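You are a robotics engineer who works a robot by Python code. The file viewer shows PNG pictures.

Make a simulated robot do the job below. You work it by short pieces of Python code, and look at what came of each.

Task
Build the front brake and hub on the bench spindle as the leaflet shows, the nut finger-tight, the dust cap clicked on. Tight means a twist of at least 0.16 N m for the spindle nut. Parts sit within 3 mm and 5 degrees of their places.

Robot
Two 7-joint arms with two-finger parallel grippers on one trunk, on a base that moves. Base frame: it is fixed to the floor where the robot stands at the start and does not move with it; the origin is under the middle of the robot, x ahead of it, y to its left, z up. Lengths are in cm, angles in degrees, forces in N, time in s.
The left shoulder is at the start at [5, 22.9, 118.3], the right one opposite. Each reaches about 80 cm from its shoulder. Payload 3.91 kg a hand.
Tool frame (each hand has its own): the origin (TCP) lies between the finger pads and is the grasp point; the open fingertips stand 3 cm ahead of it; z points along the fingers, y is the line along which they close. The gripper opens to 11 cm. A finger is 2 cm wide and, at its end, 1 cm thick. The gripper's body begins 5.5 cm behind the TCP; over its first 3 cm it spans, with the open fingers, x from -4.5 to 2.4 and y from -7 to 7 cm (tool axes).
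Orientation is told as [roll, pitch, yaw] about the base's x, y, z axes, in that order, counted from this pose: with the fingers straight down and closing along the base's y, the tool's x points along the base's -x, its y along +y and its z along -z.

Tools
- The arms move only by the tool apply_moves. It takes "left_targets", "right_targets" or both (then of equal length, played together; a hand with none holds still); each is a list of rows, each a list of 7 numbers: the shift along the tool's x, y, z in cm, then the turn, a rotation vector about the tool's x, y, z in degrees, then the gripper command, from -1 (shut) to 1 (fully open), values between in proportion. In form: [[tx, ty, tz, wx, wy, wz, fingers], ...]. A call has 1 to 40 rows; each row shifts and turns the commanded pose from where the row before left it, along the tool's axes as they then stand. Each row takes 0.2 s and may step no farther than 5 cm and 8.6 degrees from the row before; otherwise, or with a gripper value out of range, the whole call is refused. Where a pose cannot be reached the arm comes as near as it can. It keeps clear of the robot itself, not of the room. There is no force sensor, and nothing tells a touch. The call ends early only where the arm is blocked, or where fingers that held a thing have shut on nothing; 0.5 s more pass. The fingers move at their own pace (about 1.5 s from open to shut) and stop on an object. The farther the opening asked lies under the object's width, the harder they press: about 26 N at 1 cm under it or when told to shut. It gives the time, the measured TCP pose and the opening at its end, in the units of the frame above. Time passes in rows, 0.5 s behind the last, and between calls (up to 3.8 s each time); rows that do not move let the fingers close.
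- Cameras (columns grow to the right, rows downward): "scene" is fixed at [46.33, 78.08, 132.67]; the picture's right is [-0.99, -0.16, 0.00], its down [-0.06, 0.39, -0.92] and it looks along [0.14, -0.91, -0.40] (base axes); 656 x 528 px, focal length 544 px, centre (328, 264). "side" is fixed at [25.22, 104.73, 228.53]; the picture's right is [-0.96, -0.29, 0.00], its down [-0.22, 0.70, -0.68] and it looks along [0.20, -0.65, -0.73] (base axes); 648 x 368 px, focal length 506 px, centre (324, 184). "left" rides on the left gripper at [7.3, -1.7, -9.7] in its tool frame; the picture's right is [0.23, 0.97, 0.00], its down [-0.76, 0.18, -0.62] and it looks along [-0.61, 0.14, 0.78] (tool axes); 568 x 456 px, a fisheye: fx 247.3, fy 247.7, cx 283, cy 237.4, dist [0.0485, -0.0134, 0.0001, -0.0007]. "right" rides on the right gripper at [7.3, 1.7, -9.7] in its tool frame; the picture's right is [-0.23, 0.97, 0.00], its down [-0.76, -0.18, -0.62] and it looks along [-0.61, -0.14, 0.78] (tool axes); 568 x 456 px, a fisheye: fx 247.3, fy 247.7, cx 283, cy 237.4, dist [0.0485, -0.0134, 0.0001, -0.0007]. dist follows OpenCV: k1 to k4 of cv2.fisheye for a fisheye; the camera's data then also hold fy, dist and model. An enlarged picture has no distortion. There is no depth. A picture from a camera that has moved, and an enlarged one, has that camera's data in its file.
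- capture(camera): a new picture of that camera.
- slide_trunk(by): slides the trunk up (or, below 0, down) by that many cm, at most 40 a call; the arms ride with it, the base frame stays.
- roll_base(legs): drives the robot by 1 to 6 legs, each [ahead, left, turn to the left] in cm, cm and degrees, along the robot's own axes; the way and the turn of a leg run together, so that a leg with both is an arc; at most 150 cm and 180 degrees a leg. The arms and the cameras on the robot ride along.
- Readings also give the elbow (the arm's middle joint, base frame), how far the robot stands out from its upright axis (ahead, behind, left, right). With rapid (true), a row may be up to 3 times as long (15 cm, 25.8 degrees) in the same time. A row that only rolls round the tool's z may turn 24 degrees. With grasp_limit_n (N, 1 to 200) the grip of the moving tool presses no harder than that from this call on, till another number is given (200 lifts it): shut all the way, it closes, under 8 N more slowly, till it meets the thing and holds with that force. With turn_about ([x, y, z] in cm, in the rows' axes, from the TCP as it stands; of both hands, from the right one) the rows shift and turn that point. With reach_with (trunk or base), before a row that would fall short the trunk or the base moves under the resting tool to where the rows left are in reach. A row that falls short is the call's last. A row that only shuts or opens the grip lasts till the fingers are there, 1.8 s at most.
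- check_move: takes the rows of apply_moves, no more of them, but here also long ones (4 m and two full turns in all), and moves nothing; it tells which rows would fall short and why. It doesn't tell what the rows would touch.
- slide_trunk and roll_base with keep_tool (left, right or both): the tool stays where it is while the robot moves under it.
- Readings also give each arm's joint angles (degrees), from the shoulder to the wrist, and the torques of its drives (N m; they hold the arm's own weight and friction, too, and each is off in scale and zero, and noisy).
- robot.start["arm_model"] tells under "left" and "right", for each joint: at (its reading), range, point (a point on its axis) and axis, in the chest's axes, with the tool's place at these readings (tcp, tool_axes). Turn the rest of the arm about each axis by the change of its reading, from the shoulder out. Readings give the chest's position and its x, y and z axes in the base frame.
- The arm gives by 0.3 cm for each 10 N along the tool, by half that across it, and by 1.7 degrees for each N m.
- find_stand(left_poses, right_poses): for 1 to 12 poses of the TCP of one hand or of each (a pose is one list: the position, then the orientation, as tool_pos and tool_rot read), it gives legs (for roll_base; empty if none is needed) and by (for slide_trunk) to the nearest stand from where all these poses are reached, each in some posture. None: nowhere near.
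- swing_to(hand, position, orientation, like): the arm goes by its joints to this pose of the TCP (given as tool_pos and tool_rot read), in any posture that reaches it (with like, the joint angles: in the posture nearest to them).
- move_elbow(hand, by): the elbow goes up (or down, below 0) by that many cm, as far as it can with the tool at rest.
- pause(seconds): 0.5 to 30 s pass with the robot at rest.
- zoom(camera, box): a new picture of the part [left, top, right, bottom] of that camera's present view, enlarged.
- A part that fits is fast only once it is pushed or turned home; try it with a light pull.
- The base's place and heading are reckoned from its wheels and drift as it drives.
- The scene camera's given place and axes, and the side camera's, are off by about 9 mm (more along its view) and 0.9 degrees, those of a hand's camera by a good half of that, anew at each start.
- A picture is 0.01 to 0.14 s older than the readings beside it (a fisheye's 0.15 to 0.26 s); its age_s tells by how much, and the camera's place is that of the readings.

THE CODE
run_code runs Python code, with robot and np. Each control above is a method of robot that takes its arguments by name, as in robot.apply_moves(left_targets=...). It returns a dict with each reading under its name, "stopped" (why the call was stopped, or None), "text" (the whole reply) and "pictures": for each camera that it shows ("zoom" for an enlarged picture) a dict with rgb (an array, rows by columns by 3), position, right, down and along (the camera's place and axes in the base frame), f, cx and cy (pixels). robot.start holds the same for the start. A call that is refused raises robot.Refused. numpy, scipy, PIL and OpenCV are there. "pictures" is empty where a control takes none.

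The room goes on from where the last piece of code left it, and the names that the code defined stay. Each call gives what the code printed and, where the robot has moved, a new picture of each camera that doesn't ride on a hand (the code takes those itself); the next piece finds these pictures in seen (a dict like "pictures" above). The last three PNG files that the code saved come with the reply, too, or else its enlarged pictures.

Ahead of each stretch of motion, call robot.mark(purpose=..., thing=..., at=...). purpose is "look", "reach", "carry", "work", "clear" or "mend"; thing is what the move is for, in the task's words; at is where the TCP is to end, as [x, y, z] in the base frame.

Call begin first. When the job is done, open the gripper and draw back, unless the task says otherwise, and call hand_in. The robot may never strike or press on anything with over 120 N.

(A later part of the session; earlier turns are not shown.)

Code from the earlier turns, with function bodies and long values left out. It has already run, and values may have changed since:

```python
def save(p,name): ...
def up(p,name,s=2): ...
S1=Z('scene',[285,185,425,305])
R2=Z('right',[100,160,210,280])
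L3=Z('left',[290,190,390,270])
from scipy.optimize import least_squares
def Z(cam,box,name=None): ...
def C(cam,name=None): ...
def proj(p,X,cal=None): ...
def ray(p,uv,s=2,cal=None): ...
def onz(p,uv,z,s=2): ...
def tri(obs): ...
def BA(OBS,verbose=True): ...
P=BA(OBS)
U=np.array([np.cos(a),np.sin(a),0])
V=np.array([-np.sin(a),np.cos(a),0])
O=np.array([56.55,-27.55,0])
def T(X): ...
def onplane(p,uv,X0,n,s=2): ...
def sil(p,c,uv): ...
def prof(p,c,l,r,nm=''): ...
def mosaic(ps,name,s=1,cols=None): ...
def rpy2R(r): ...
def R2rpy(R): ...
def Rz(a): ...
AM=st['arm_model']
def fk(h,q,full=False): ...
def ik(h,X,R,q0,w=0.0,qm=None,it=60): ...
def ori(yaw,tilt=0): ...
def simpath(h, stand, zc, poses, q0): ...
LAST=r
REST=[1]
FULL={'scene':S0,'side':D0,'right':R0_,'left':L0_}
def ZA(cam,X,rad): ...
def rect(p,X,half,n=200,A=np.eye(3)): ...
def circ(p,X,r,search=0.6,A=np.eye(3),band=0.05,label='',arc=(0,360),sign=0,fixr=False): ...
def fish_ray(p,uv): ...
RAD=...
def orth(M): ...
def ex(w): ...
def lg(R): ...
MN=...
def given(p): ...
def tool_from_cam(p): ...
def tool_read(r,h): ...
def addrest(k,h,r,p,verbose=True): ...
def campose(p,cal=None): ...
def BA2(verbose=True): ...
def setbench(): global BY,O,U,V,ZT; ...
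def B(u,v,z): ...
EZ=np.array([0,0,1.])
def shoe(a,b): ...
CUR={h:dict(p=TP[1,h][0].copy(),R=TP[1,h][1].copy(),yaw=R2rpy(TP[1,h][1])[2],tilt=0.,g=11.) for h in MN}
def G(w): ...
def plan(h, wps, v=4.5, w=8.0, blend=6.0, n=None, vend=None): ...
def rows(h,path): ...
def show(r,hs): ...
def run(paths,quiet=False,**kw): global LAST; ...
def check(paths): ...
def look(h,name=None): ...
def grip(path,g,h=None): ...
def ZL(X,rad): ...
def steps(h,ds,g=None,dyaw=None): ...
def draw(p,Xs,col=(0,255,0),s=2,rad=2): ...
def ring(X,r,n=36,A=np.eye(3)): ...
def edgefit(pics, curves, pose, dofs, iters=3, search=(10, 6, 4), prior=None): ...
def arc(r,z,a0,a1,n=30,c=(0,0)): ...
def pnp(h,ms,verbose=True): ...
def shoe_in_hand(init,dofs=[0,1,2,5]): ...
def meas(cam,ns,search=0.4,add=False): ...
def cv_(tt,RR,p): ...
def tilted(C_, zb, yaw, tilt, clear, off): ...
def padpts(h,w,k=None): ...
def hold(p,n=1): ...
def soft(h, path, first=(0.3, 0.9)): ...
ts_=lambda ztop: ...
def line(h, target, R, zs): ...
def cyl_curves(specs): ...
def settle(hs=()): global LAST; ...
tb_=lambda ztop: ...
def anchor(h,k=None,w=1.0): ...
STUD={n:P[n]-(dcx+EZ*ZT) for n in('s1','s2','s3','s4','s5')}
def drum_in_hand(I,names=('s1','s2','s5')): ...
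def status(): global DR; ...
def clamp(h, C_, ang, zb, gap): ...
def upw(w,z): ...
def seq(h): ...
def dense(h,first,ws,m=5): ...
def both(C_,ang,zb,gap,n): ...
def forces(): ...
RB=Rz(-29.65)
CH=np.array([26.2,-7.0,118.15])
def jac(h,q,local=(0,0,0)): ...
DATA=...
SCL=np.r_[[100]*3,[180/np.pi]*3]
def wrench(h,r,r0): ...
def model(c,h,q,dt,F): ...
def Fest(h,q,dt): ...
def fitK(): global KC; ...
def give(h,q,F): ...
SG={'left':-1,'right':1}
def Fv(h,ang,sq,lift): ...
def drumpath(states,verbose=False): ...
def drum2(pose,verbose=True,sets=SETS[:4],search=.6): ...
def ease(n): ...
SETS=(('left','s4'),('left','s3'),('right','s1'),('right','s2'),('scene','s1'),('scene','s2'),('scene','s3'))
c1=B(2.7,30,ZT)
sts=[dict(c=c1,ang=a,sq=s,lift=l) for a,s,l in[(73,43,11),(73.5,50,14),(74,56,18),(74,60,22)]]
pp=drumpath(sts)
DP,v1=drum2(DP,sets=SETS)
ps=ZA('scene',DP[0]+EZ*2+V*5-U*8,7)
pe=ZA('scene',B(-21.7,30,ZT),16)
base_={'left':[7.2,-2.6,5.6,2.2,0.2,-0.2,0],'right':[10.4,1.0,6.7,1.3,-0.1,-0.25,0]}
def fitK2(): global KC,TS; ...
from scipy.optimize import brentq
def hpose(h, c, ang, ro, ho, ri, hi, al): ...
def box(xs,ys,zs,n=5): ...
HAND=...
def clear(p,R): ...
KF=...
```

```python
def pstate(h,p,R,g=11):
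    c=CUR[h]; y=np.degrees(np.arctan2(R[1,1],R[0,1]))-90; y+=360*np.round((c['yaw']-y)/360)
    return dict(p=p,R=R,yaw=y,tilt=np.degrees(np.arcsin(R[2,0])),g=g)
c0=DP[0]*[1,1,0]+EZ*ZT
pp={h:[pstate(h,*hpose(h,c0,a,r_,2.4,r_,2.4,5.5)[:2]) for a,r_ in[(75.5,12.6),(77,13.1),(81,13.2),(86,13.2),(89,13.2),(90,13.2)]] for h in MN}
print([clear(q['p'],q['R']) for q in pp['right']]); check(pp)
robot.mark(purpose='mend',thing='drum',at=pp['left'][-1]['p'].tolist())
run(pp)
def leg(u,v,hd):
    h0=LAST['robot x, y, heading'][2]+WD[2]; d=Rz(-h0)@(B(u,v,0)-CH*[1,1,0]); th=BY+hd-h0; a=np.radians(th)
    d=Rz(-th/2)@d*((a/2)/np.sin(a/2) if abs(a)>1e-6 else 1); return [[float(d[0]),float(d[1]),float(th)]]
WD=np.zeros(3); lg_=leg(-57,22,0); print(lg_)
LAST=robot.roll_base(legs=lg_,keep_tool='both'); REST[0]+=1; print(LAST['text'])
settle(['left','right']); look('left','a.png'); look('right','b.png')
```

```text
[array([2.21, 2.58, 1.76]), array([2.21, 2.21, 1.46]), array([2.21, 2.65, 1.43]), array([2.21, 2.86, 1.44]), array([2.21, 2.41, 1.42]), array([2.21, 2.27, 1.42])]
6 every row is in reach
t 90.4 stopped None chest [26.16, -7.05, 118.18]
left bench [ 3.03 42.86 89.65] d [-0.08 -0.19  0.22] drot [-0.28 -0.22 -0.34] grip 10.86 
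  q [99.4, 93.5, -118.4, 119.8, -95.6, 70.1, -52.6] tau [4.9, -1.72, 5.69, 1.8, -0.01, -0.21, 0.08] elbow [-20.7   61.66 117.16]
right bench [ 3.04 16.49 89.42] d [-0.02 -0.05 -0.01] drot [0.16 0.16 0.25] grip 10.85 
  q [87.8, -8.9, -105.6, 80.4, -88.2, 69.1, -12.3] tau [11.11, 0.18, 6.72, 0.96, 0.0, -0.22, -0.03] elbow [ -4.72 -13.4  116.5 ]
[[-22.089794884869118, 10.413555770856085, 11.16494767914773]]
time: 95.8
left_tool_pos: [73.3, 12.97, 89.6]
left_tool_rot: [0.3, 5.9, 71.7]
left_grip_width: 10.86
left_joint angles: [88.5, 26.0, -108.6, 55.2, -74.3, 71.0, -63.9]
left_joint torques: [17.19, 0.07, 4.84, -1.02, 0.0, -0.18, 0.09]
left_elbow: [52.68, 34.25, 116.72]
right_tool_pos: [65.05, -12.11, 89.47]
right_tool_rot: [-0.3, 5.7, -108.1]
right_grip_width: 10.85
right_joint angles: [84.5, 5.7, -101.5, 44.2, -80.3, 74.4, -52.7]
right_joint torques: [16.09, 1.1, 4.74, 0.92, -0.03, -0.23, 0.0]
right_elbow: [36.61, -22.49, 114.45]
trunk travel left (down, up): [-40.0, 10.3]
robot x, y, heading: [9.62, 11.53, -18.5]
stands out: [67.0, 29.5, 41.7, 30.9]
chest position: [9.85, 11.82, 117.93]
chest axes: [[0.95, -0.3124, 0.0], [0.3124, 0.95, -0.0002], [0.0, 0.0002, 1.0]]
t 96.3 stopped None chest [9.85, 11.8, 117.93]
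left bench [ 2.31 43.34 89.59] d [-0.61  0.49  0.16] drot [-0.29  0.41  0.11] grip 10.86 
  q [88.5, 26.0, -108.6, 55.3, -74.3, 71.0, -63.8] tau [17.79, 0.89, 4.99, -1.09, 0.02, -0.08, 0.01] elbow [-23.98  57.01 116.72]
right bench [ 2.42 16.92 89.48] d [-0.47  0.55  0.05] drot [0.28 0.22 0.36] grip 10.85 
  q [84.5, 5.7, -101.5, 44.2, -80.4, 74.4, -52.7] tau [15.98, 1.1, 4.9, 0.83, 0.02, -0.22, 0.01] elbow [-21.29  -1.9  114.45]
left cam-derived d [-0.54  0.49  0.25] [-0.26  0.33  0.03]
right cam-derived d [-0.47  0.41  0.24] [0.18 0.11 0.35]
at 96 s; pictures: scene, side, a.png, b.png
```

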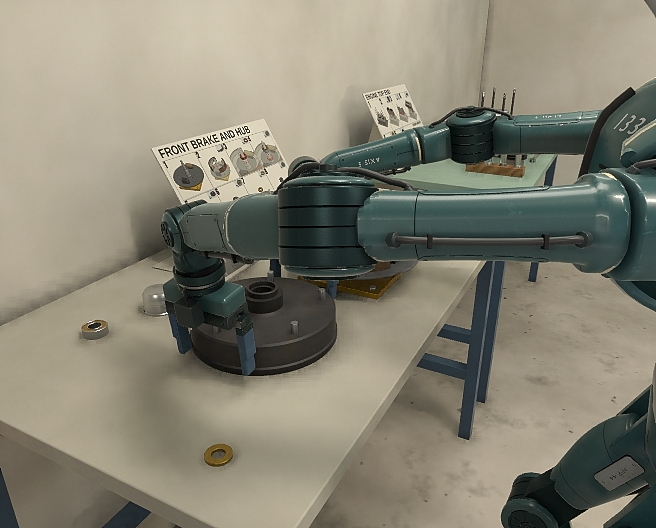

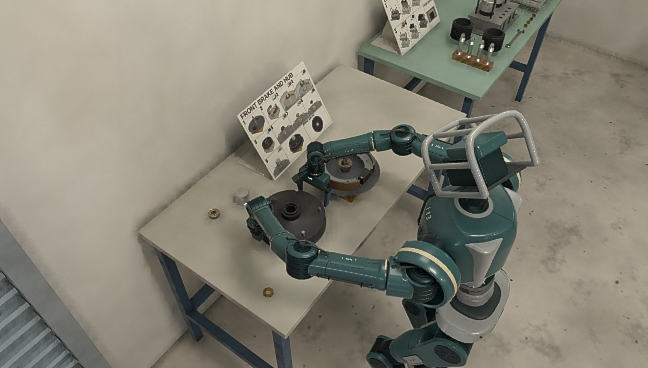

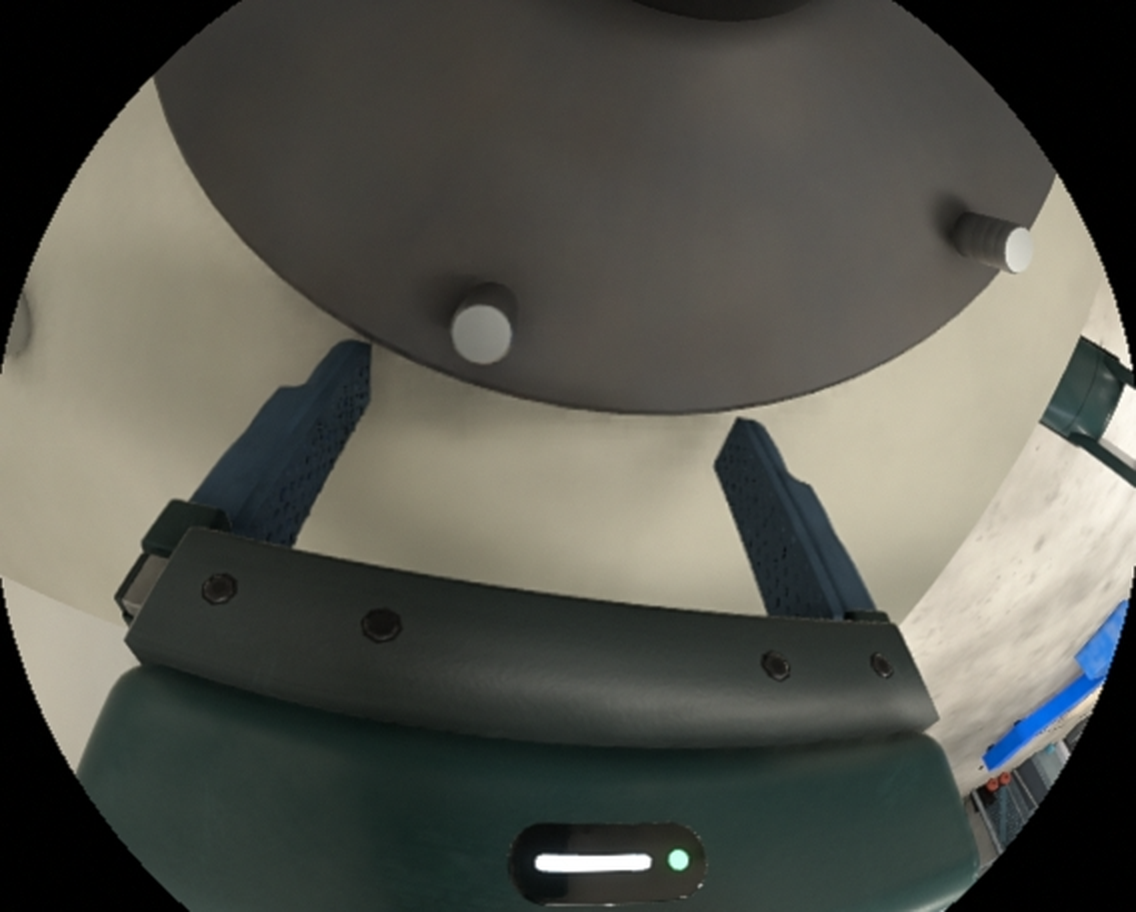

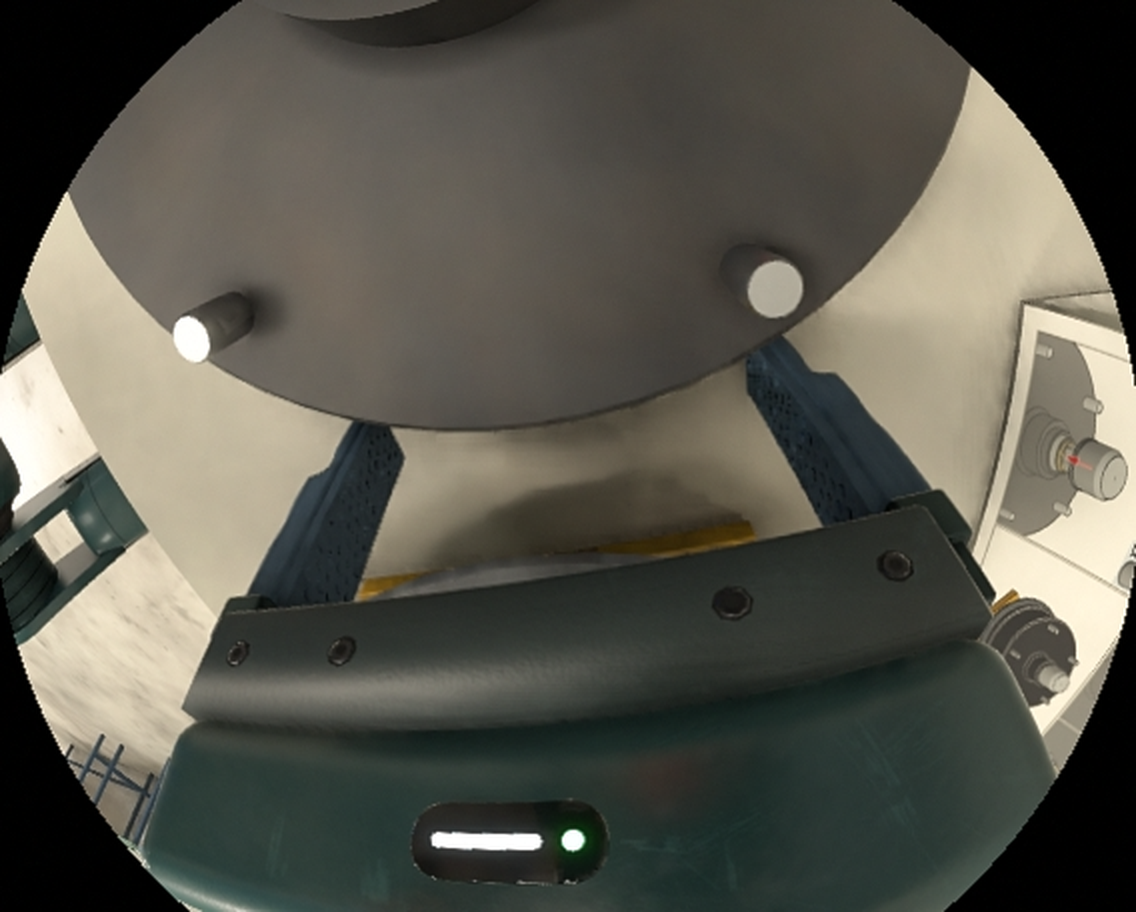

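```python
DW=DP
Dr,v1=drum2((DW[0]+[-.4,.3,0],DW[1]),sets=SETS[:4],search=.8); mosaic(v1,'a.png')
m=circ(ZA('scene',DW[0]+DW[1]@STUD['s3'],3),DW[0]+DW[1]@STUD['s3'],.532); print('scene check',m['X']-(DW[0]+DW[1]@STUD['s3']))
dy=lg(DW[1]@Dr[1].T)[2]; WD=np.r_[(DW[0]-Rz(dy)@Dr[0])[:2],dy]; print('drift',DW[0]-Dr[0],dy)
def W(t,R=np.eye(3)): return Rz(WD[2])@np.asarray(t,float)+np.r_[WD[:2],0],Rz(WD[2])@R
def Winv(t): return (Rz(-WD[2])@(np.asarray(t)-np.r_[WD[:2],0])).tolist()
def tool_read(r,h): return W(r[h+'_tool_pos'],rpy2R(r[h+'_tool_rot']))
def tool_from_cam(p):
    o,R=given(p); m,M=MN[p['cam']]; Rt=R@M.T; return W(o-Rt@m,Rt)
def newstand():
    global RB,CH
    A=np.array(LAST['chest axes']); RB=Rz(np.degrees(np.arctan2(A[0,1],A[0,0]))+WD[2]); CH=W(LAST['chest position'])[0]
    for h in MN: addrest(REST[0],h,LAST,FULL[h],False)
    print('robot',T(CH),lg(RB)[2]-BY)
newstand()
for h in MN: anchor(h)
r0=LAST
def drumpath(states,verbose=False):
    out={}
    for h in MN:
        q=np.array(LAST[h+'_joint angles']); out[h]=[]; cl=[]
        for s in states:
            p,R,_=hpose(h,s['c'],s['ang'],s['ro'],s['ho'],s['ri'],s['hi'],s['al'])
            q,e=ik(h,RB.T@(p-CH),RB.T@R,q); F=Fv(h,s['ang'],s['sq'],s['lift'])+s.get('drag',0)*U; g=give(h,q,F)+BIAS[h]*s.get('bw',1)+BIAS0[h]*(1-s.get('bw',1))
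            out[h].append(pstate(h,p-g[:3],ex(-g[3:])@R)); cl.append(clear(p,R))
        if verbose: print(h,np.round(q),'e %.2f'%e,'tau',np.round(jac(h,q,(1,0,3))[:3].T@F),'give',g,'min clear',np.min(cl,0))
    return out
BIAS={h:np.zeros(6) for h in MN}; BIAS0=dict(BIAS)
def blendS(a,b,ss): return [{k:(None if b[k] is None else b[k] if a.get(k) is None else a[k]+s*(b[k]-a[k])) for k in b} for s in ss]
Sa=dict(c=c0,ang=90,ro=12.25,ho=2.3,ri=12.25,hi=2.3,al=6,sq=0,lift=0,drag=0)
Sb=dict(Sa,sq=22,lift=3,drag=-5); Sc=dict(Sb,c=B(-18.2,30.8,ZT),al=33,drag=-9,sq=22)
mid=blendS(Sb,Sc,ease(14))
for s,f in zip(mid,ease(14)): s['al']=6+27*f**1.6
sts=[dict(Sa,ro=12.7,ri=12.7),Sa]+blendS(Sa,Sb,[.55,1])+mid
pp=drumpath(sts,True); check(pp)
```

```text
drum [ 2.82 29.78 84.23] rot [  0.36  -0.28 -26.55] res 0.7 n 4
   left tips h [2.4  2.49] r [13.3  13.68] tilt 5.9
   right tips h [2.59 2.49] r [13.08 12.68] tilt 5.7
scene check [0.01 0.   0.  ]
drift [ 0.22 -0.04 -0.04] 0.014621831132910233
robot [-57.29  22.18 117.93] 0.2393992979561368
left [  84.   67. -108.  111.  -71.   48.  -61.] e 0.00 tau [-2. -9.  1. 10.  3. -0. -0.] give [ 0.58  0.63  0.1   0.81 -1.07  0.52] min clear [ 1.21 21.39 22.11]
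right [  79.   42. -102.  112.  -93.   44.  -24.] e 0.00 tau [ -2. -11.   3.   8.   2.  -3.  -0.] give [ 0.13 -0.92 -0.06 -1.55  0.08 -0.57] min clear [1.21 2.77 1.36]
18 every row is in reach
at 96 s; pictures: scene, side, a.png
```

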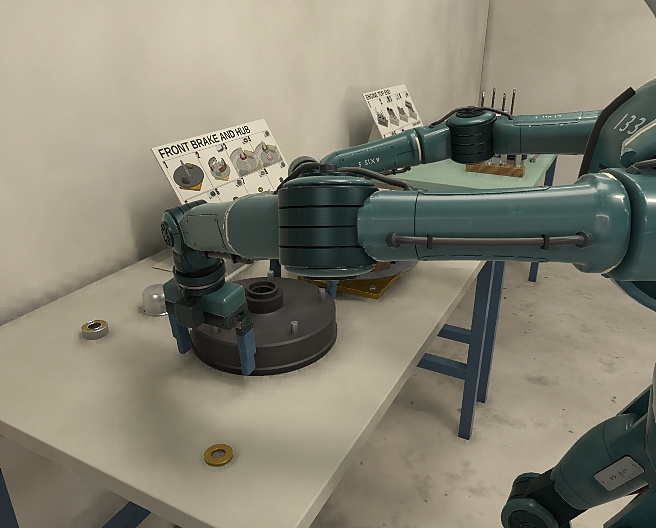

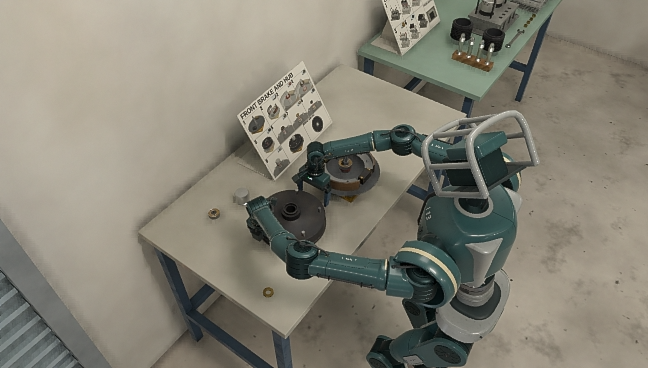

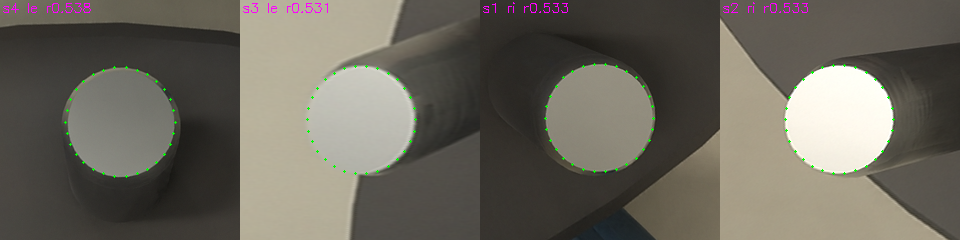

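```python
robot.mark(purpose='carry',thing='drum',at=Winv(pp['left'][-1]['p']))
run(pp,quiet=True); Dn=sts[-1]; settle(['left','right']); look('left','a.png'); look('right','b.png'); forces()
SETS=(('left','s4'),('left','s3'),('right','s1'),('right','s2'))
DP,v1=drum2((Dn['c']+U*.2,DW[1]),sets=SETS,search=.9)
mosaic([ZA('scene',Dn['c']+EZ*3,18)]+v1,'c.png',1,5)
```

```text
t 100.9 stopped None chest [9.92, 11.64, 118.14]
left bench [-17.63  44.44  88.35] d [1.2  0.68 0.03] drot [ 0.66 -1.27  2.94] grip 10.98 
  q [82.7, 67.8, -107.5, 110.8, -71.8, 46.6, -58.9] tau [6.41, -9.54, 4.77, 15.65, 1.83, 0.4, -1.12] elbow [-39.3   73.11 115.61]
right bench [-17.55  17.47  88.45] d [ 0.76 -1.07 -0.03] drot [-1.67  0.07 -3.18] grip 10.99 
  q [78.4, 42.1, -102.1, 112.0, -94.8, 43.4, -20.3] tau [7.34, -9.66, 7.69, 10.92, 1.98, -2.98, -0.98] elbow [-28.65 -20.12 112.7 ]
left cam-derived d [1.03 0.6  0.03] [ 0.7  -1.2   2.95]
right cam-derived d [ 0.73 -1.04  0.08] [-1.54  0.08 -3.1 ]
left squeeze 29 lift -7 side -12 | give in 0.96 up -0.03
right squeeze 24 lift -2 side 10 | give in 0.77 up -0.02
drum [-17.35  30.37  84.2 ] rot [ -3.43   1.96 -26.17] res 3.5 n 4
   left tips h [3.08 2.7 ] r [12.73 12.59] tilt 33.1
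   right tips h [1.53 1.83] r [11.77 12.06] tilt 33.0
at 101 s; pictures: scene, side, a.png, b.png
```

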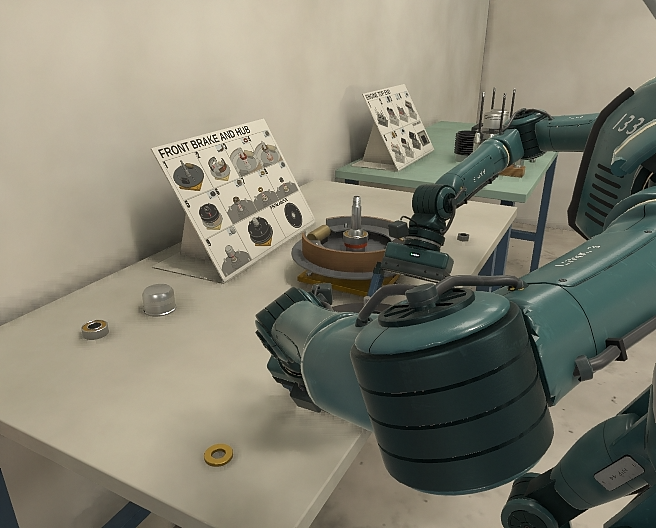

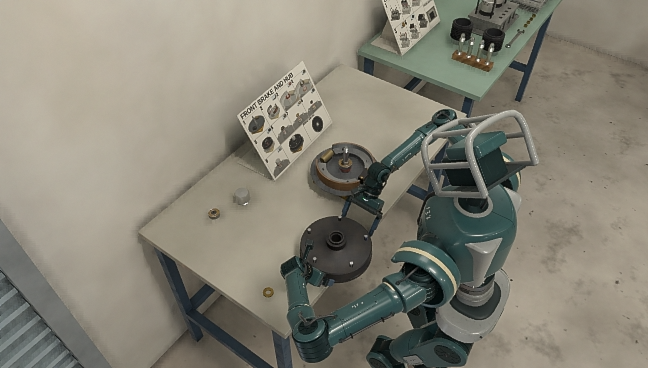

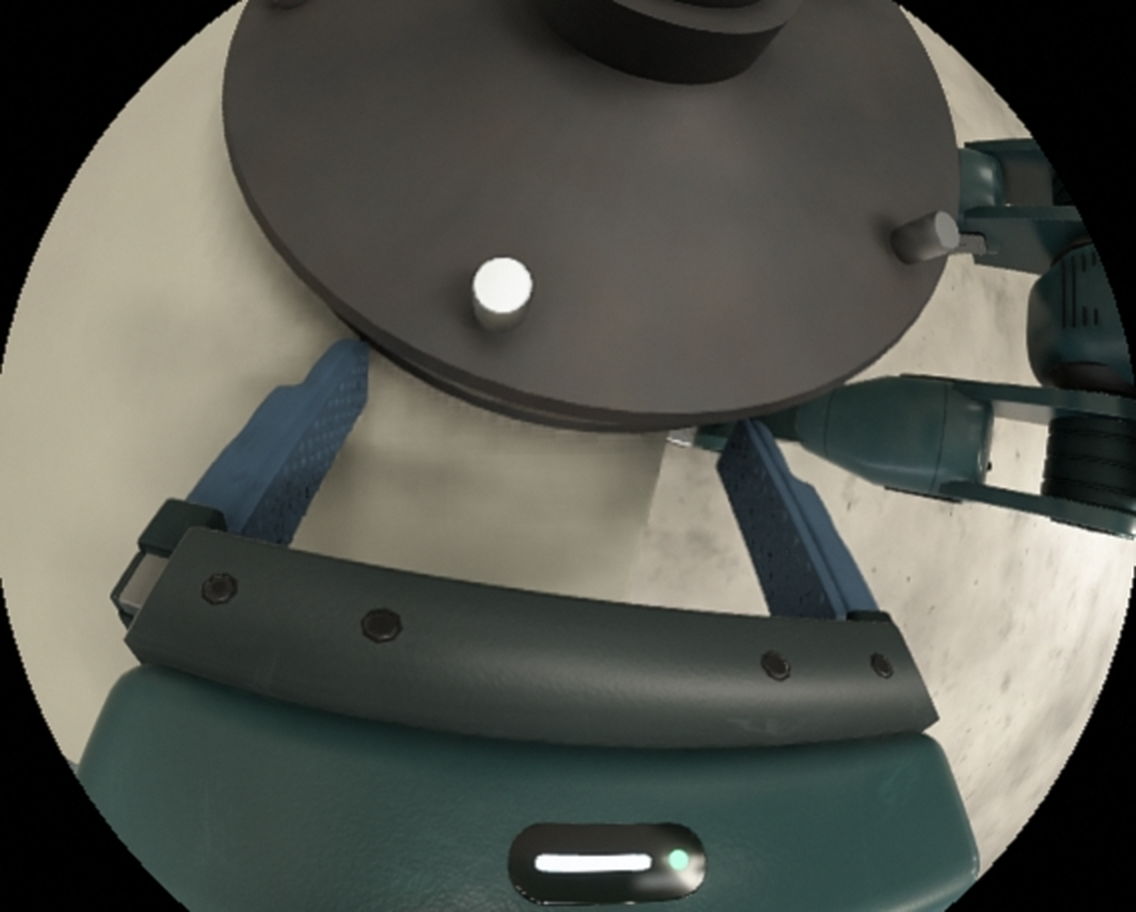

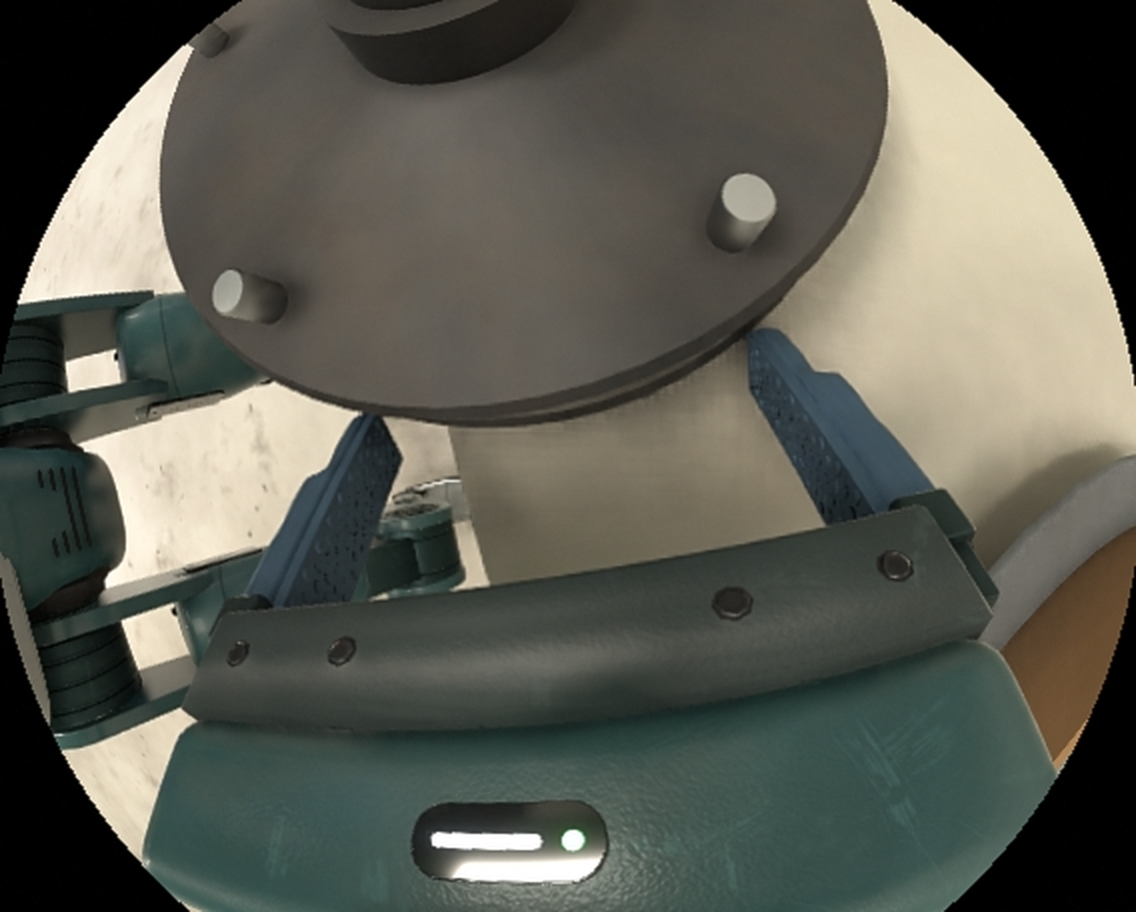

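```python
import inspect, time
print(SETS, STUD, HAND.shape, MN, KC, RAD)
print({k:(T(v)) for k,v in P.items()})
```

```text
(('left', 's4'), ('left', 's3'), ('right', 's1'), ('right', 's2')) {'s1': array([ 5.78, -8.44,  7.06]), 's2': array([-6.24, -8.11,  7.06]), 's3': array([-9.64,  3.43,  7.06]), 's4': array([ 0.29, 10.23,  7.07]), 's5': array([9.82, 2.89, 7.06])} (1343, 3) {'left': (array([ 7.3, -1.7, -9.7]), array([[ 0.23, -0.76, -0.61],
       [ 0.97,  0.18,  0.14],
       [ 0.  , -0.62,  0.78]])), 'right': (array([ 7.3,  1.7, -9.7]), array([[-0.23, -0.76, -0.61],
       [ 0.97, -0.18, -0.14],
       [-0.  , -0.62,  0.78]]))} [ 0.05  0.05  0.05  0.05  0.35  0.31  1.86  0.26 -0.08] {'pA': 0.19, 'pB': 0.19, 'pC': 0.19, 'pD': 0.19, 'top': 0.6, 'washer': 1.74, 'cap': 2.39, 'nut': 0.825, 'bin': 1.52, 'seal': 2.4, 'bout': 1.03, 's1': 0.53, 's2': 0.53, 's3': 0.53, 's4': 0.53, 's5': 0.53, 'h1a': 0.47, 'h1b': 0.47, 'h2a': 0.47, 'h2b': 0.47}
{'pA': array([ 5.65, -6.73, 92.48]), 'pB': array([ 5.65,  6.73, 92.48]), 'pC': array([-5.65, -6.74, 92.47]), 'pD': array([-5.65,  6.73, 92.48]), 'top': array([  0.  ,   0.  , 101.17]), 's1': array([11.12, 27.15, 91.2 ]), 's2': array([-0.39, 23.66, 91.2 ]), 's3': array([-7.27, 33.53, 91.2 ]), 's4': array([ 0.  , 43.13, 91.21]), 's5': array([11.37, 39.18, 91.21]), 'washer': array([-8.27, 56.56, 84.61]), 'cap': array([25.37, 31.35, 88.22]), 'nut': array([-14.89, -31.1 ,  85.29]), 'bin': array([-16.59, -21.04,  85.62]), 'h1a': array([ -5.99, -34.49,  86.24]), 'h2a': array([  8.35, -41.54,  86.25]), 'h1b': array([ -3.39, -23.52,  86.25]), 'seal': array([36.96, 23.41, 84.87]), 'bout': array([28.7 , 43.21, 85.68]), 'corner': array([-9.68,  8.51, 85.57]), 'h2b': array([  8.45, -30.26,  86.25])}
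at 101 s; pictures: none, as the robot has not moved
```

```python
pl=look('left','l'); pr=look('right','r')
DP,vis=drum2((B(-17.3,30.9,ZT),Rz(-26.3)),sets=SETS)
ps=ZA('side',B(-17.3,30.9,ZT+4),25); up(ps,'s',1.5)
print(LAST['text'])
```

```text
Traceback (most recent call last):
  File "code76", line 2, in <module>
    pl=look('left','l'); pr=look('right','r')
  File "code19", line 8, in look
    p=C(h,name); p['rest']=REST[0]; FULL[h]=p; addrest(REST[0],h,LAST,p,False)
  File "code8", line 14, in C
    if name: up(p,name)
             ~~^^^^^^^^
  File "code3", line 3, in up
    Image.fromarray(im).resize((im.shape[1]*s,im.shape[0]*s),Image.LANCZOS).save(name)
    ~~~~~~~~~~~~~~~~~~~~~~~~~~~~~~~~~~~~~~~~~~~~~~~~~~~~~~~~~~~~~~~~~~~~~~~~~~~~^^^^^^
ValueError: unknown file extension:
at 101 s; pictures: none, as the robot has not moved
```

```python
pl=look('left','l.png'); pr=look('right','r.png')
DP,vis=drum2((B(-17.3,30.9,ZT),Rz(-26.3)),sets=SETS)
ps=ZA('side',B(-17.3,30.9,ZT+4),25); up(ps,'s.png',2)
print(LAST['text'])
```

```text
left cam-derived d [1.03 0.6  0.03] [ 0.7  -1.2   2.95]
right cam-derived d [ 0.73 -1.04  0.08] [-1.54  0.08 -3.1 ]
drum [-17.09  30.88  84.11] rot [ -0.13   0.07 -25.33] res 0.2 n 4
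   left tips h [2.33 2.27] r [12.33 12.36] tilt 33.1
   right tips h [2.38 2.4 ] r [12.22 12.33] tilt 33.0
time: 100.9
left_tool_pos: [54.52, 20.36, 88.35]
left_tool_rot: [-0.3, 33.1, 73.8]
left_grip_width: 10.98
left_joint angles: [82.7, 67.8, -107.5, 110.8, -71.8, 46.6, -58.9]
left_joint torques: [6.41, -9.54, 4.77, 15.65, 1.83, 0.4, -1.12]
left_elbow: [43.24, 54.36, 115.61]
right_tool_pos: [46.06, -5.25, 88.45]
right_tool_rot: [0.1, 32.9, -111.0]
right_grip_width: 10.99
right_joint angles: [78.4, 42.1, -102.1, 112.0, -94.8, 43.4, -20.3]
right_joint torques: [7.34, -9.66, 7.69, 10.92, 1.98, -2.98, -0.98]
right_elbow: [23.86, -37.45, 112.7]
trunk travel left (down, up): [-40.0, 10.3]
robot x, y, heading: [9.62, 11.53, -18.5]
stands out: [46.7, 29.5, 57.5, 48.6]
chest position: [9.92, 11.64, 118.14]
chest axes: [[0.9499, -0.3125, -0.0013], [0.3125, 0.9499, 0.0002], [0.0012, -0.0006, 1.0]]
at 101 s; pictures: l.png, r.png, s.png
```

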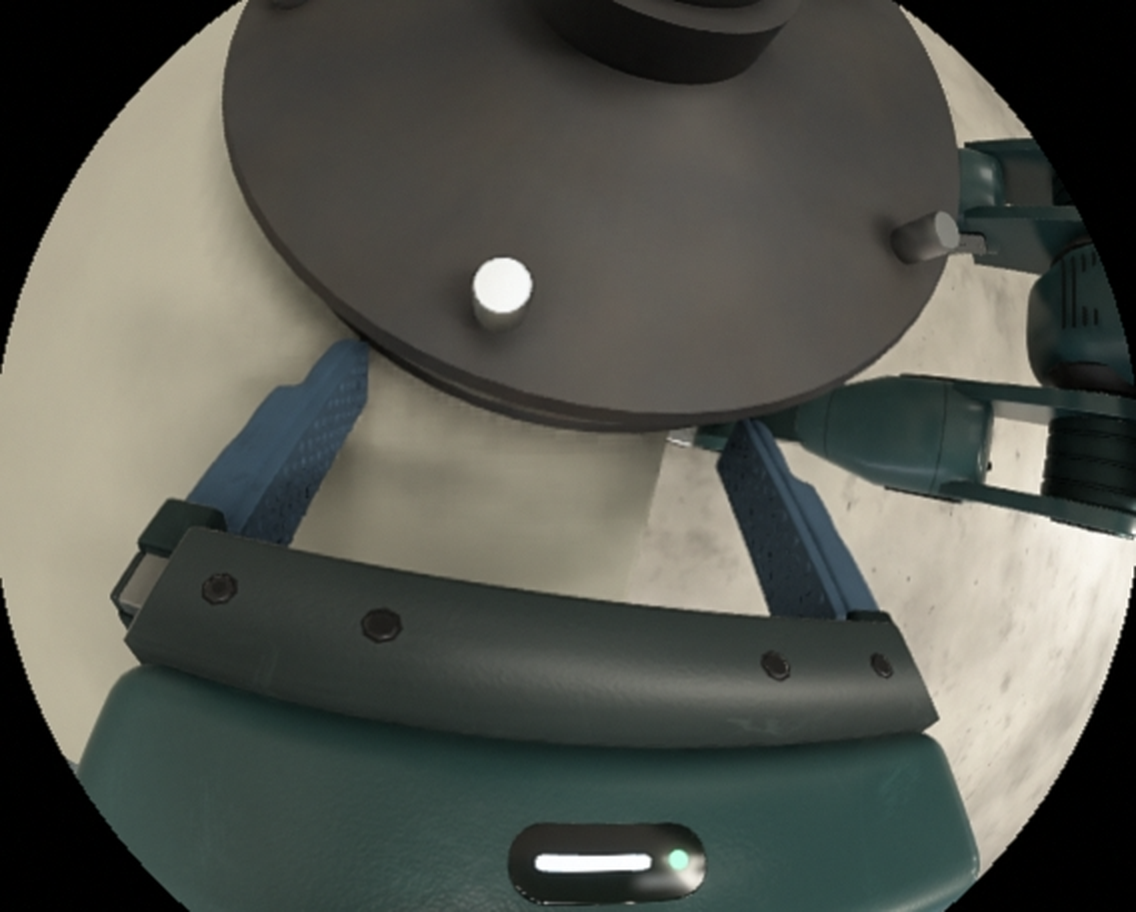

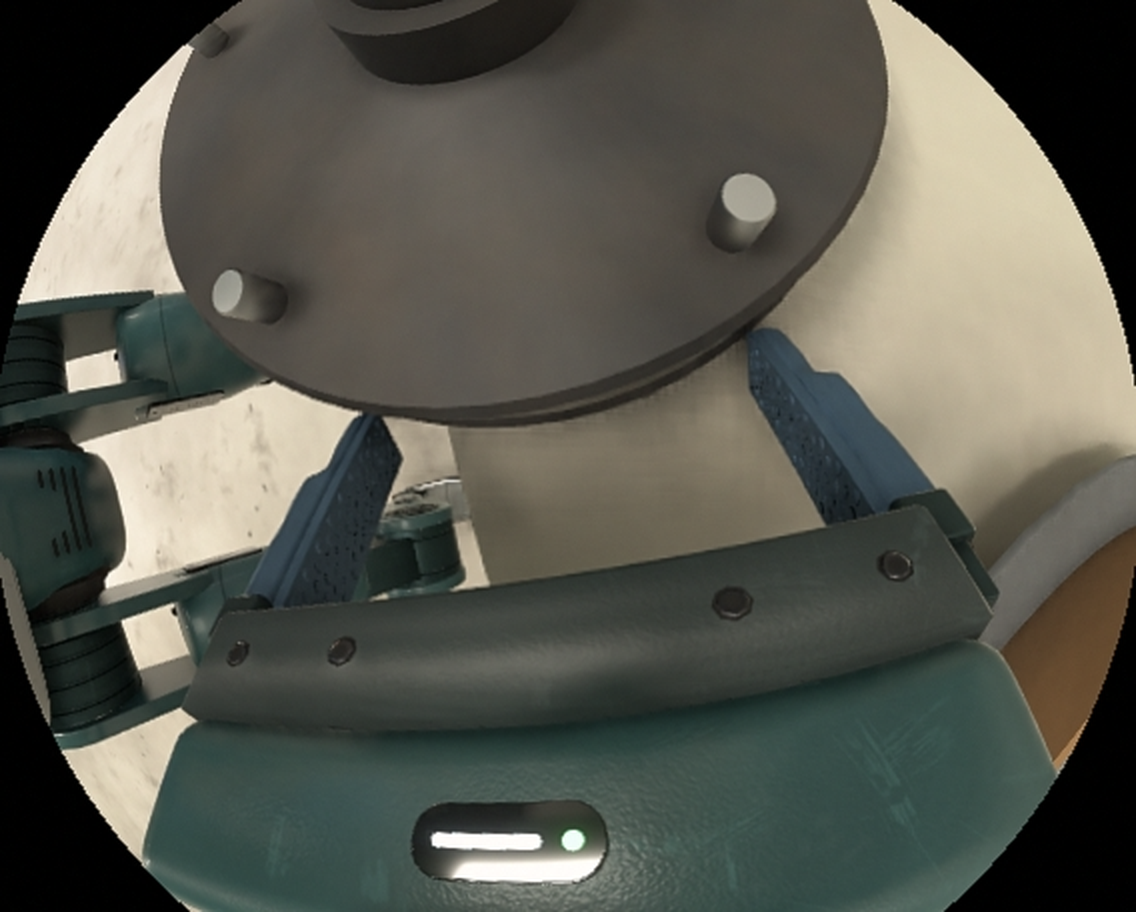

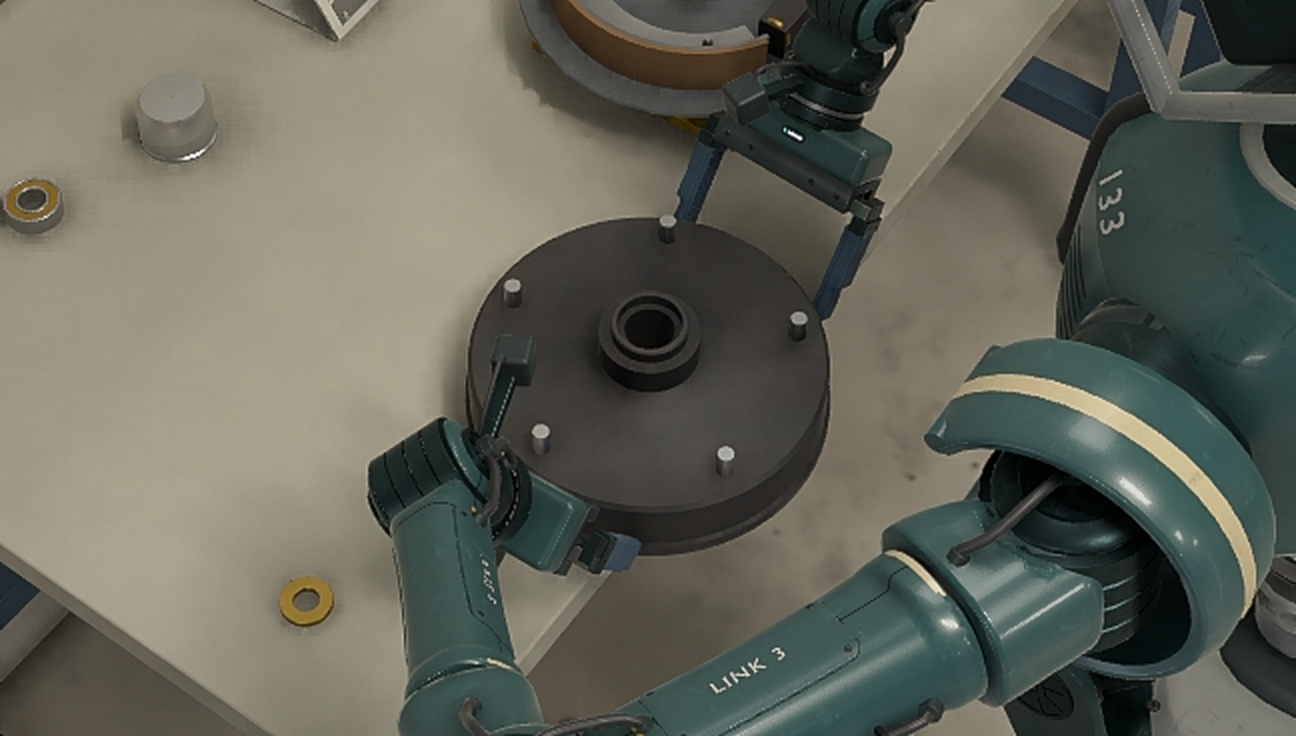

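```python
print(SG, SCL, {h:AM[h]['range'] for h in MN})
def give2(h,q,s):
    so=1 if h=='left' else -1; A=Rz(BY+s['ang']-90)@[1,0,0]
    Fo=Fv(h,s['ang'],s['Fo'][0],s['Fo'][1])+s['Fo'][2]*A; Fi=Fv(h,s['ang'],s['Fi'][0],s['Fi'][1])+s['Fi'][2]*A
    dt=jac(h,q,(1,so*5.55,1.2 if s['ho'] is None else 3))[:3].T@Fo+jac(h,q,(1,-so*5.55,1.2 if s['hi'] is None else 3))[:3].T@Fi
    return model(KC,h,q,dt,Fo+Fi),dt
def dpath(states,verbose=()):
    out={}
    for h in MN:
        q=np.array(LAST[h+'_joint angles']); out[h]=[]; cl=[]
        for i,s in enumerate(states):
            p,R,hs=hpose(h,s['c'],s['ang'],s['ro'],s['ho'],s['ri'],s['hi'],s['al'])
            q,e=ik(h,RB.T@(p-CH),RB.T@R,q); g,dt=give2(h,q,s); g=g+BIAS[h]*s.get('bw',1)+BIAS0[h]*(1-s.get('bw',1))
            out[h].append(pstate(h,p-g[:3],ex(-g[3:])@R)); cl.append(clear(p,R))
            if i in verbose or i-len(states) in verbose: print(i,h,T(p),np.round(q),'e %.2f'%e,'hs',np.round(hs,2),'tau',np.round(dt,1),'give',Rz(-BY)@g[:3],Rz(-BY)@g[3:],'clr',cl[-1])
        if len(verbose): print('  min clear',np.min(cl,0))
    return out
A3=lambda *a:np.array(a,float)
z3=np.zeros(3)
S0=dict(c=B(-17.09,30.88,ZT),ang=90,ro=12.25,ho=2.33,ri=12.3,hi=2.33,al=33,Fo=A3(3,0,0),Fi=A3(17,3,-13))
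S2=dict(S0,c=B(-18.1,30.85,ZT),ro=13.0,ri=12.6,Fo=z3,Fi=z3)
S3=dict(S2,ro=13.1,ho=-1.7,hi=2.2,al=35)
S4=dict(S3,ro=11.3,ho=None,ri=12.25)
S5=dict(S4,Fo=A3(15,17,4),Fi=A3(11,0,-9))
S6=dict(S5,c=B(-30,29,ZT))
S7=dict(S6,ri=13.0,Fi=z3,Fo=A3(17,17,3))
S8=dict(S7,hi=-1.7,al=40,ro=11.2)
S9=dict(S8,hi=None,ri=11.2,Fo=A3(11,14,4),Fi=A3(11,14,-4))
pp=dpath([S0,S2,S3,S4,S5,S6,S7,S8,S9],range(9))
for h in MN: print(h,Rz(-BY)@(pp[h][0]['p']-CUR[h]['p']),Rz(-BY)@lg(pp[h][0]['R']@CUR[h]['R'].T))
```

```text
{'left': -1, 'right': 1} [100.  100.  100.   57.3  57.3  57.3] {'left': [[-66.0, 170.0], [-23.0, 147.0], [-147.0, 147.0], [2.0, 144.0], [-164.0, 164.0], [-115.0, 115.0], [-172.0, 172.0]], 'right': [[-66.0, 170.0], [-23.0, 147.0], [-147.0, 147.0], [2.0, 144.0], [-164.0, 164.0], [-115.0, 115.0], [-172.0, 172.0]]}
0 left [-17.09  44.3   88.45] [  83.   66. -107.  108.  -70.   49.  -62.] e 0.00 hs [2.33 2.33] tau [-2.9 -9.  -0.5 11.2  3.2  0.9 -0.9] give [0.51 0.76 0.17] [ 0.88 -0.3   2.07] clr [ 1.24 29.71 31.96]
1 left [-18.11  44.86  88.45] [  83.   68. -107.  109.  -69.   50.  -65.] e 0.00 hs [2.33 2.33] tau [0. 0. 0. 0. 0. 0. 0.] give [0. 0. 0.] [0. 0. 0.] clr [ 1.24 30.3  32.55]
2 left [-18.75  45.17  86.16] [  76.   75. -110.  117.  -84.   27.  -71.] e 0.00 hs [-1.7  2.2] tau [0. 0. 0. 0. 0. 0. 0.] give [0. 0. 0.] [0. 0. 0.] clr [ 0.97 30.57 32.82]
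3 left [-18.7   43.88  86.34] [  78.   73. -111.  120. -100.   26.  -48.] e 0.00 hs [-1.38  2.2 ] tau [0. 0. 0. 0. 0. 0. 0.] give [0. 0. 0.] [0. 0. 0.] clr [ 0.94 30.05 32.3 ]
4 left [-18.7   43.88  86.34] [  78.   73. -111.  120. -100.   26.  -48.] e 0.00 hs [-1.38  2.2 ] tau [  3.4 -10.6   5.2  13.4   2.9  -3.8   0.6] give [-0.04  0.9  -0.57] [ 2.32 -0.18 -0.46] clr [ 0.94 30.05 32.3 ]
5 left [-30.6   42.03  86.34] [  68.   85. -115.  141. -138.   25.  -20.] e 0.00 hs [-1.38  2.2 ] tau [ 1.3 -9.   1.9 14.6  1.8 -5.9  0.6] give [ 0.18  0.98 -0.65] [ 3.03 -0.34 -0.01] clr [ 2.06 33.04 35.29]
6 left [-30.61  42.41  86.33] [  66.   86. -114.  142. -146.   26.  -11.] e 0.00 hs [-1.39  2.2 ] tau [ 3.9 -5.2  4.2  9.3  1.2 -4.8  1.4] give [ 0.04  0.67 -0.61] [ 2.92 -0.82 -1.26] clr [ 2.06 33.71 35.96]
7 left [-29.96  42.45  84.18] [  73.   80. -117.  129.  -88.   26.  -50.] e 0.00 hs [-1.53 -1.7 ] tau [ 3.9 -4.6  4.8  8.1  2.9 -3.1  1.3] give [-0.21  0.43 -0.46] [ 1.59 -1.28 -2.41] clr [ 0.9  33.38 35.63]
8 left [-30.    41.42  84.15] [  74.   77. -117.  127.  -82.   30.  -59.] e 0.00 hs [-1.65 -1.65] tau [ 6.2 -7.3  7.7 13.   3.1 -3.6  0. ] give [-0.29  0.53 -0.73] [ 1.7   0.56 -0.35] clr [ 1.05 31.82 34.07]
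  min clear [ 0.9  29.71 31.96]
0 right [-17.09  17.46  88.45] [  78.   41. -102.  110.  -91.   44.  -26.] e 0.00 hs [2.33 2.33] tau [ -2.8 -11.7   1.6  10.1   2.6  -2.2  -0.9] give [ 0.56 -0.83  0.  ] [-1.24  0.13 -1.99] clr [1.24 4.09 4.41]
1 right [-18.11  16.84  88.45] [  78.   43. -102.  111.  -90.   45.  -28.] e 0.00 hs [2.33 2.33] tau [0. 0. 0. 0. 0. 0. 0.] give [0. 0. 0.] [0. 0. 0.] clr [1.24 4.34 4.7 ]
2 right [-18.75  16.53  86.16] [  72.   47. -105.  120. -131.   35.  -11.] e 0.00 hs [-1.7  2.2] tau [0. 0. 0. 0. 0. 0. 0.] give [0. 0. 0.] [0. 0. 0.] clr [0.97 5.21 6.75]
3 right [-18.7   17.82  86.34] [  68.   45. -100.  121. -138.   41.    1.] e 0.00 hs [-1.38  2.2 ] tau [0. 0. 0. 0. 0. 0. 0.] give [0. 0. 0.] [0. 0. 0.] clr [0.94 5.92 7.7 ]
4 right [-18.7   17.82  86.34] [  68.   45. -100.  121. -138.   41.    1.] e 0.00 hs [-1.38  2.2 ] tau [  3.4 -13.5   7.7  10.8   0.9  -6.6   0.6] give [ 0.4  -1.13 -0.82] [-3.11 -0.42 -0.73] clr [0.94 5.92 7.7 ]
5 right [-30.6   15.97  86.34] [  55.   53. -102.  142. -161.   52.   13.] e 0.01 hs [-1.38  2.2 ] tau [  1.4 -12.    4.6  11.3  -0.2  -6.5   0.6] give [ 0.47 -0.92 -0.71] [-3.05 -0.61 -0.85] clr [ 2.06 14.45 16.59]
6 right [-30.61  15.59  86.33] [  51.   53. -100.  142. -164.   55.   16.] e 0.08 hs [-1.39  2.2 ] tau [ 3.9 -7.4  6.4  6.9 -1.1 -4.3  1.4] give [ 0.09 -0.57 -0.65] [-2.72 -0.65  0.9 ] clr [ 2.06 14.16 16.41]
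7 right [-29.96  15.55  84.18] [  60.   55. -104.  132. -132.   35.    5.] e 0.00 hs [-1.53 -1.7 ] tau [ 3.9 -6.5  6.9  6.5  0.9 -4.9  1.3] give [ 0.03 -0.59 -0.68] [-2.32 -1.33  1.52] clr [ 0.9  12.14 14.39]
8 right [-30.    16.58  84.15] [  65.   52. -108.  129. -122.   33.   -7.] e 0.00 hs [-1.65 -1.65] tau [ 6.3 -9.8 10.8 11.   0.5 -7.1  0. ] give [-0.05 -0.82 -1.13] [-3.08  0.68 -0.5 ] clr [ 1.05 12.13 14.28]
  min clear [0.9  4.09 4.41]
left [ 0.95  0.12 -0.04] [ 0.22 -0.47 -1.31]
right [ 0.96  0.04 -0.04] [-0.25 -0.56  1.18]
at 101 s; pictures: none, as the robot has not moved
```

```python
S1=dict(S0,c=S2['c'])
seq=[S0,S1,S2,S3,S4,S5]+blendS(S5,S6,ease(6))+[S7,S8,S9]
pp=dpath(seq); check(pp)
# room in the joint limits over the elbow's choice
for nm,s in (('S6',S6),('S7',S7)):
  for h in MN:
    c=dpath([s])[h][0]
    for dz in (0,3,6):
        q,e=ik(h,RB.T@(c['p']-CH-dz*EZ),RB.T@c['R'],LAST[h+'_joint angles'],w=0.3,it=300)
        print(nm,h,dz,np.round(q),round(e,3))
```

```text
15 every row is in reach
S6 left 0 [   9.   84.  -54.  141. -131.   27.  -29.] 0.0
S6 left 3 [ -11.   77.  -36.  137. -129.   29.  -37.] 0.0
S6 left 6 [ -16.   71.  -33.  132. -128.   30.  -45.] 0.0
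S6 right 0 [   2.   42.  -47.  142. -150.   66.  -26.] 0.0
S6 right 3 [  -6.   38.  -42.  137. -152.   63.  -35.] 0.0
S6 right 6 [ -12.   34.  -38.  133. -152.   60.  -43.] 0.0
S7 left 0 [  -5.   85.  -41.  142. -138.   27.  -19.] 0.0
S7 left 3 [ -26.   72.  -21.  137. -132.   33.  -35.] 0.0
S7 left 6 [ -26.   66.  -23.  133. -131.   33.  -42.] 0.0
S7 right 0 [  -2.   40.  -44.  143. -155.   68.  -24.] 0.0
S7 right 3 [ -11.   35.  -38.  138. -156.   65.  -34.] 0.0
S7 right 6 [ -17.   30.  -33.  133. -156.   62.  -43.] 0.0
at 101 s; pictures: scene, side
```

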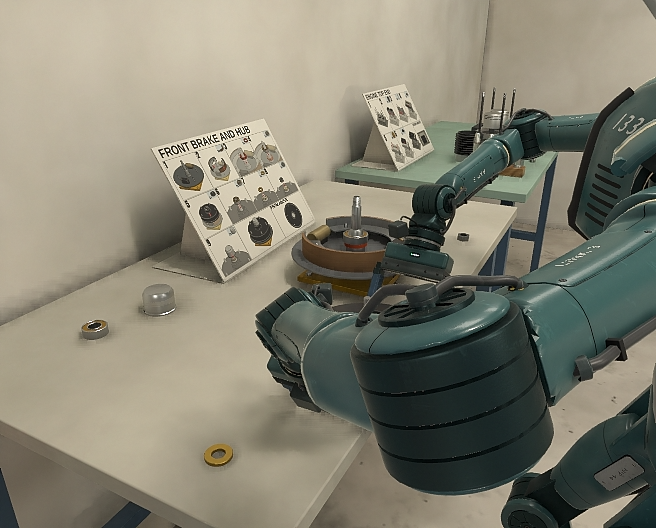

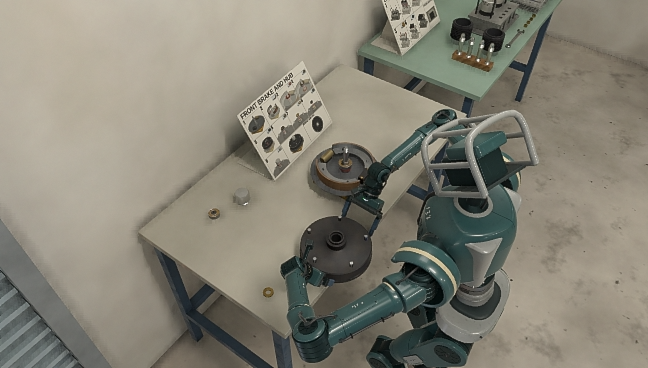

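```python
FULL['side']=C('side'); FULL['scene']=C('scene')
p=Z('side',[340,170,560,368])
cF=B(-30,29,ZT)
draw(p,ring(cF,12.5,60),(0,255,0),s=2,rad=2); draw(p,ring(cF+5.6*EZ,12.2,60),(0,255,255),s=2,rad=2)
for z in (70,80,90,100,110,118):
    draw(p,[CH*[1,1,0]+z*EZ+a*U for a in (0,5,10,15)],(255,0,0) if z!=90 else (255,255,0),rad=3)
up(p['_v'],'a.png',1)
for h in MN:
    q=dict(FULL[h]); q.pop('_v',None)
    for z in (60,70,80,90):
        draw(q,[CH*[1,1,0]+z*EZ+a*U for a in (0,5,10,15,20)],(255,0,0) if z!=80 else (255,255,0),rad=3)
    up(q['_v'],h+'.png',1)
```

```text
at 101 s; pictures: a.png, left.png, right.png
```

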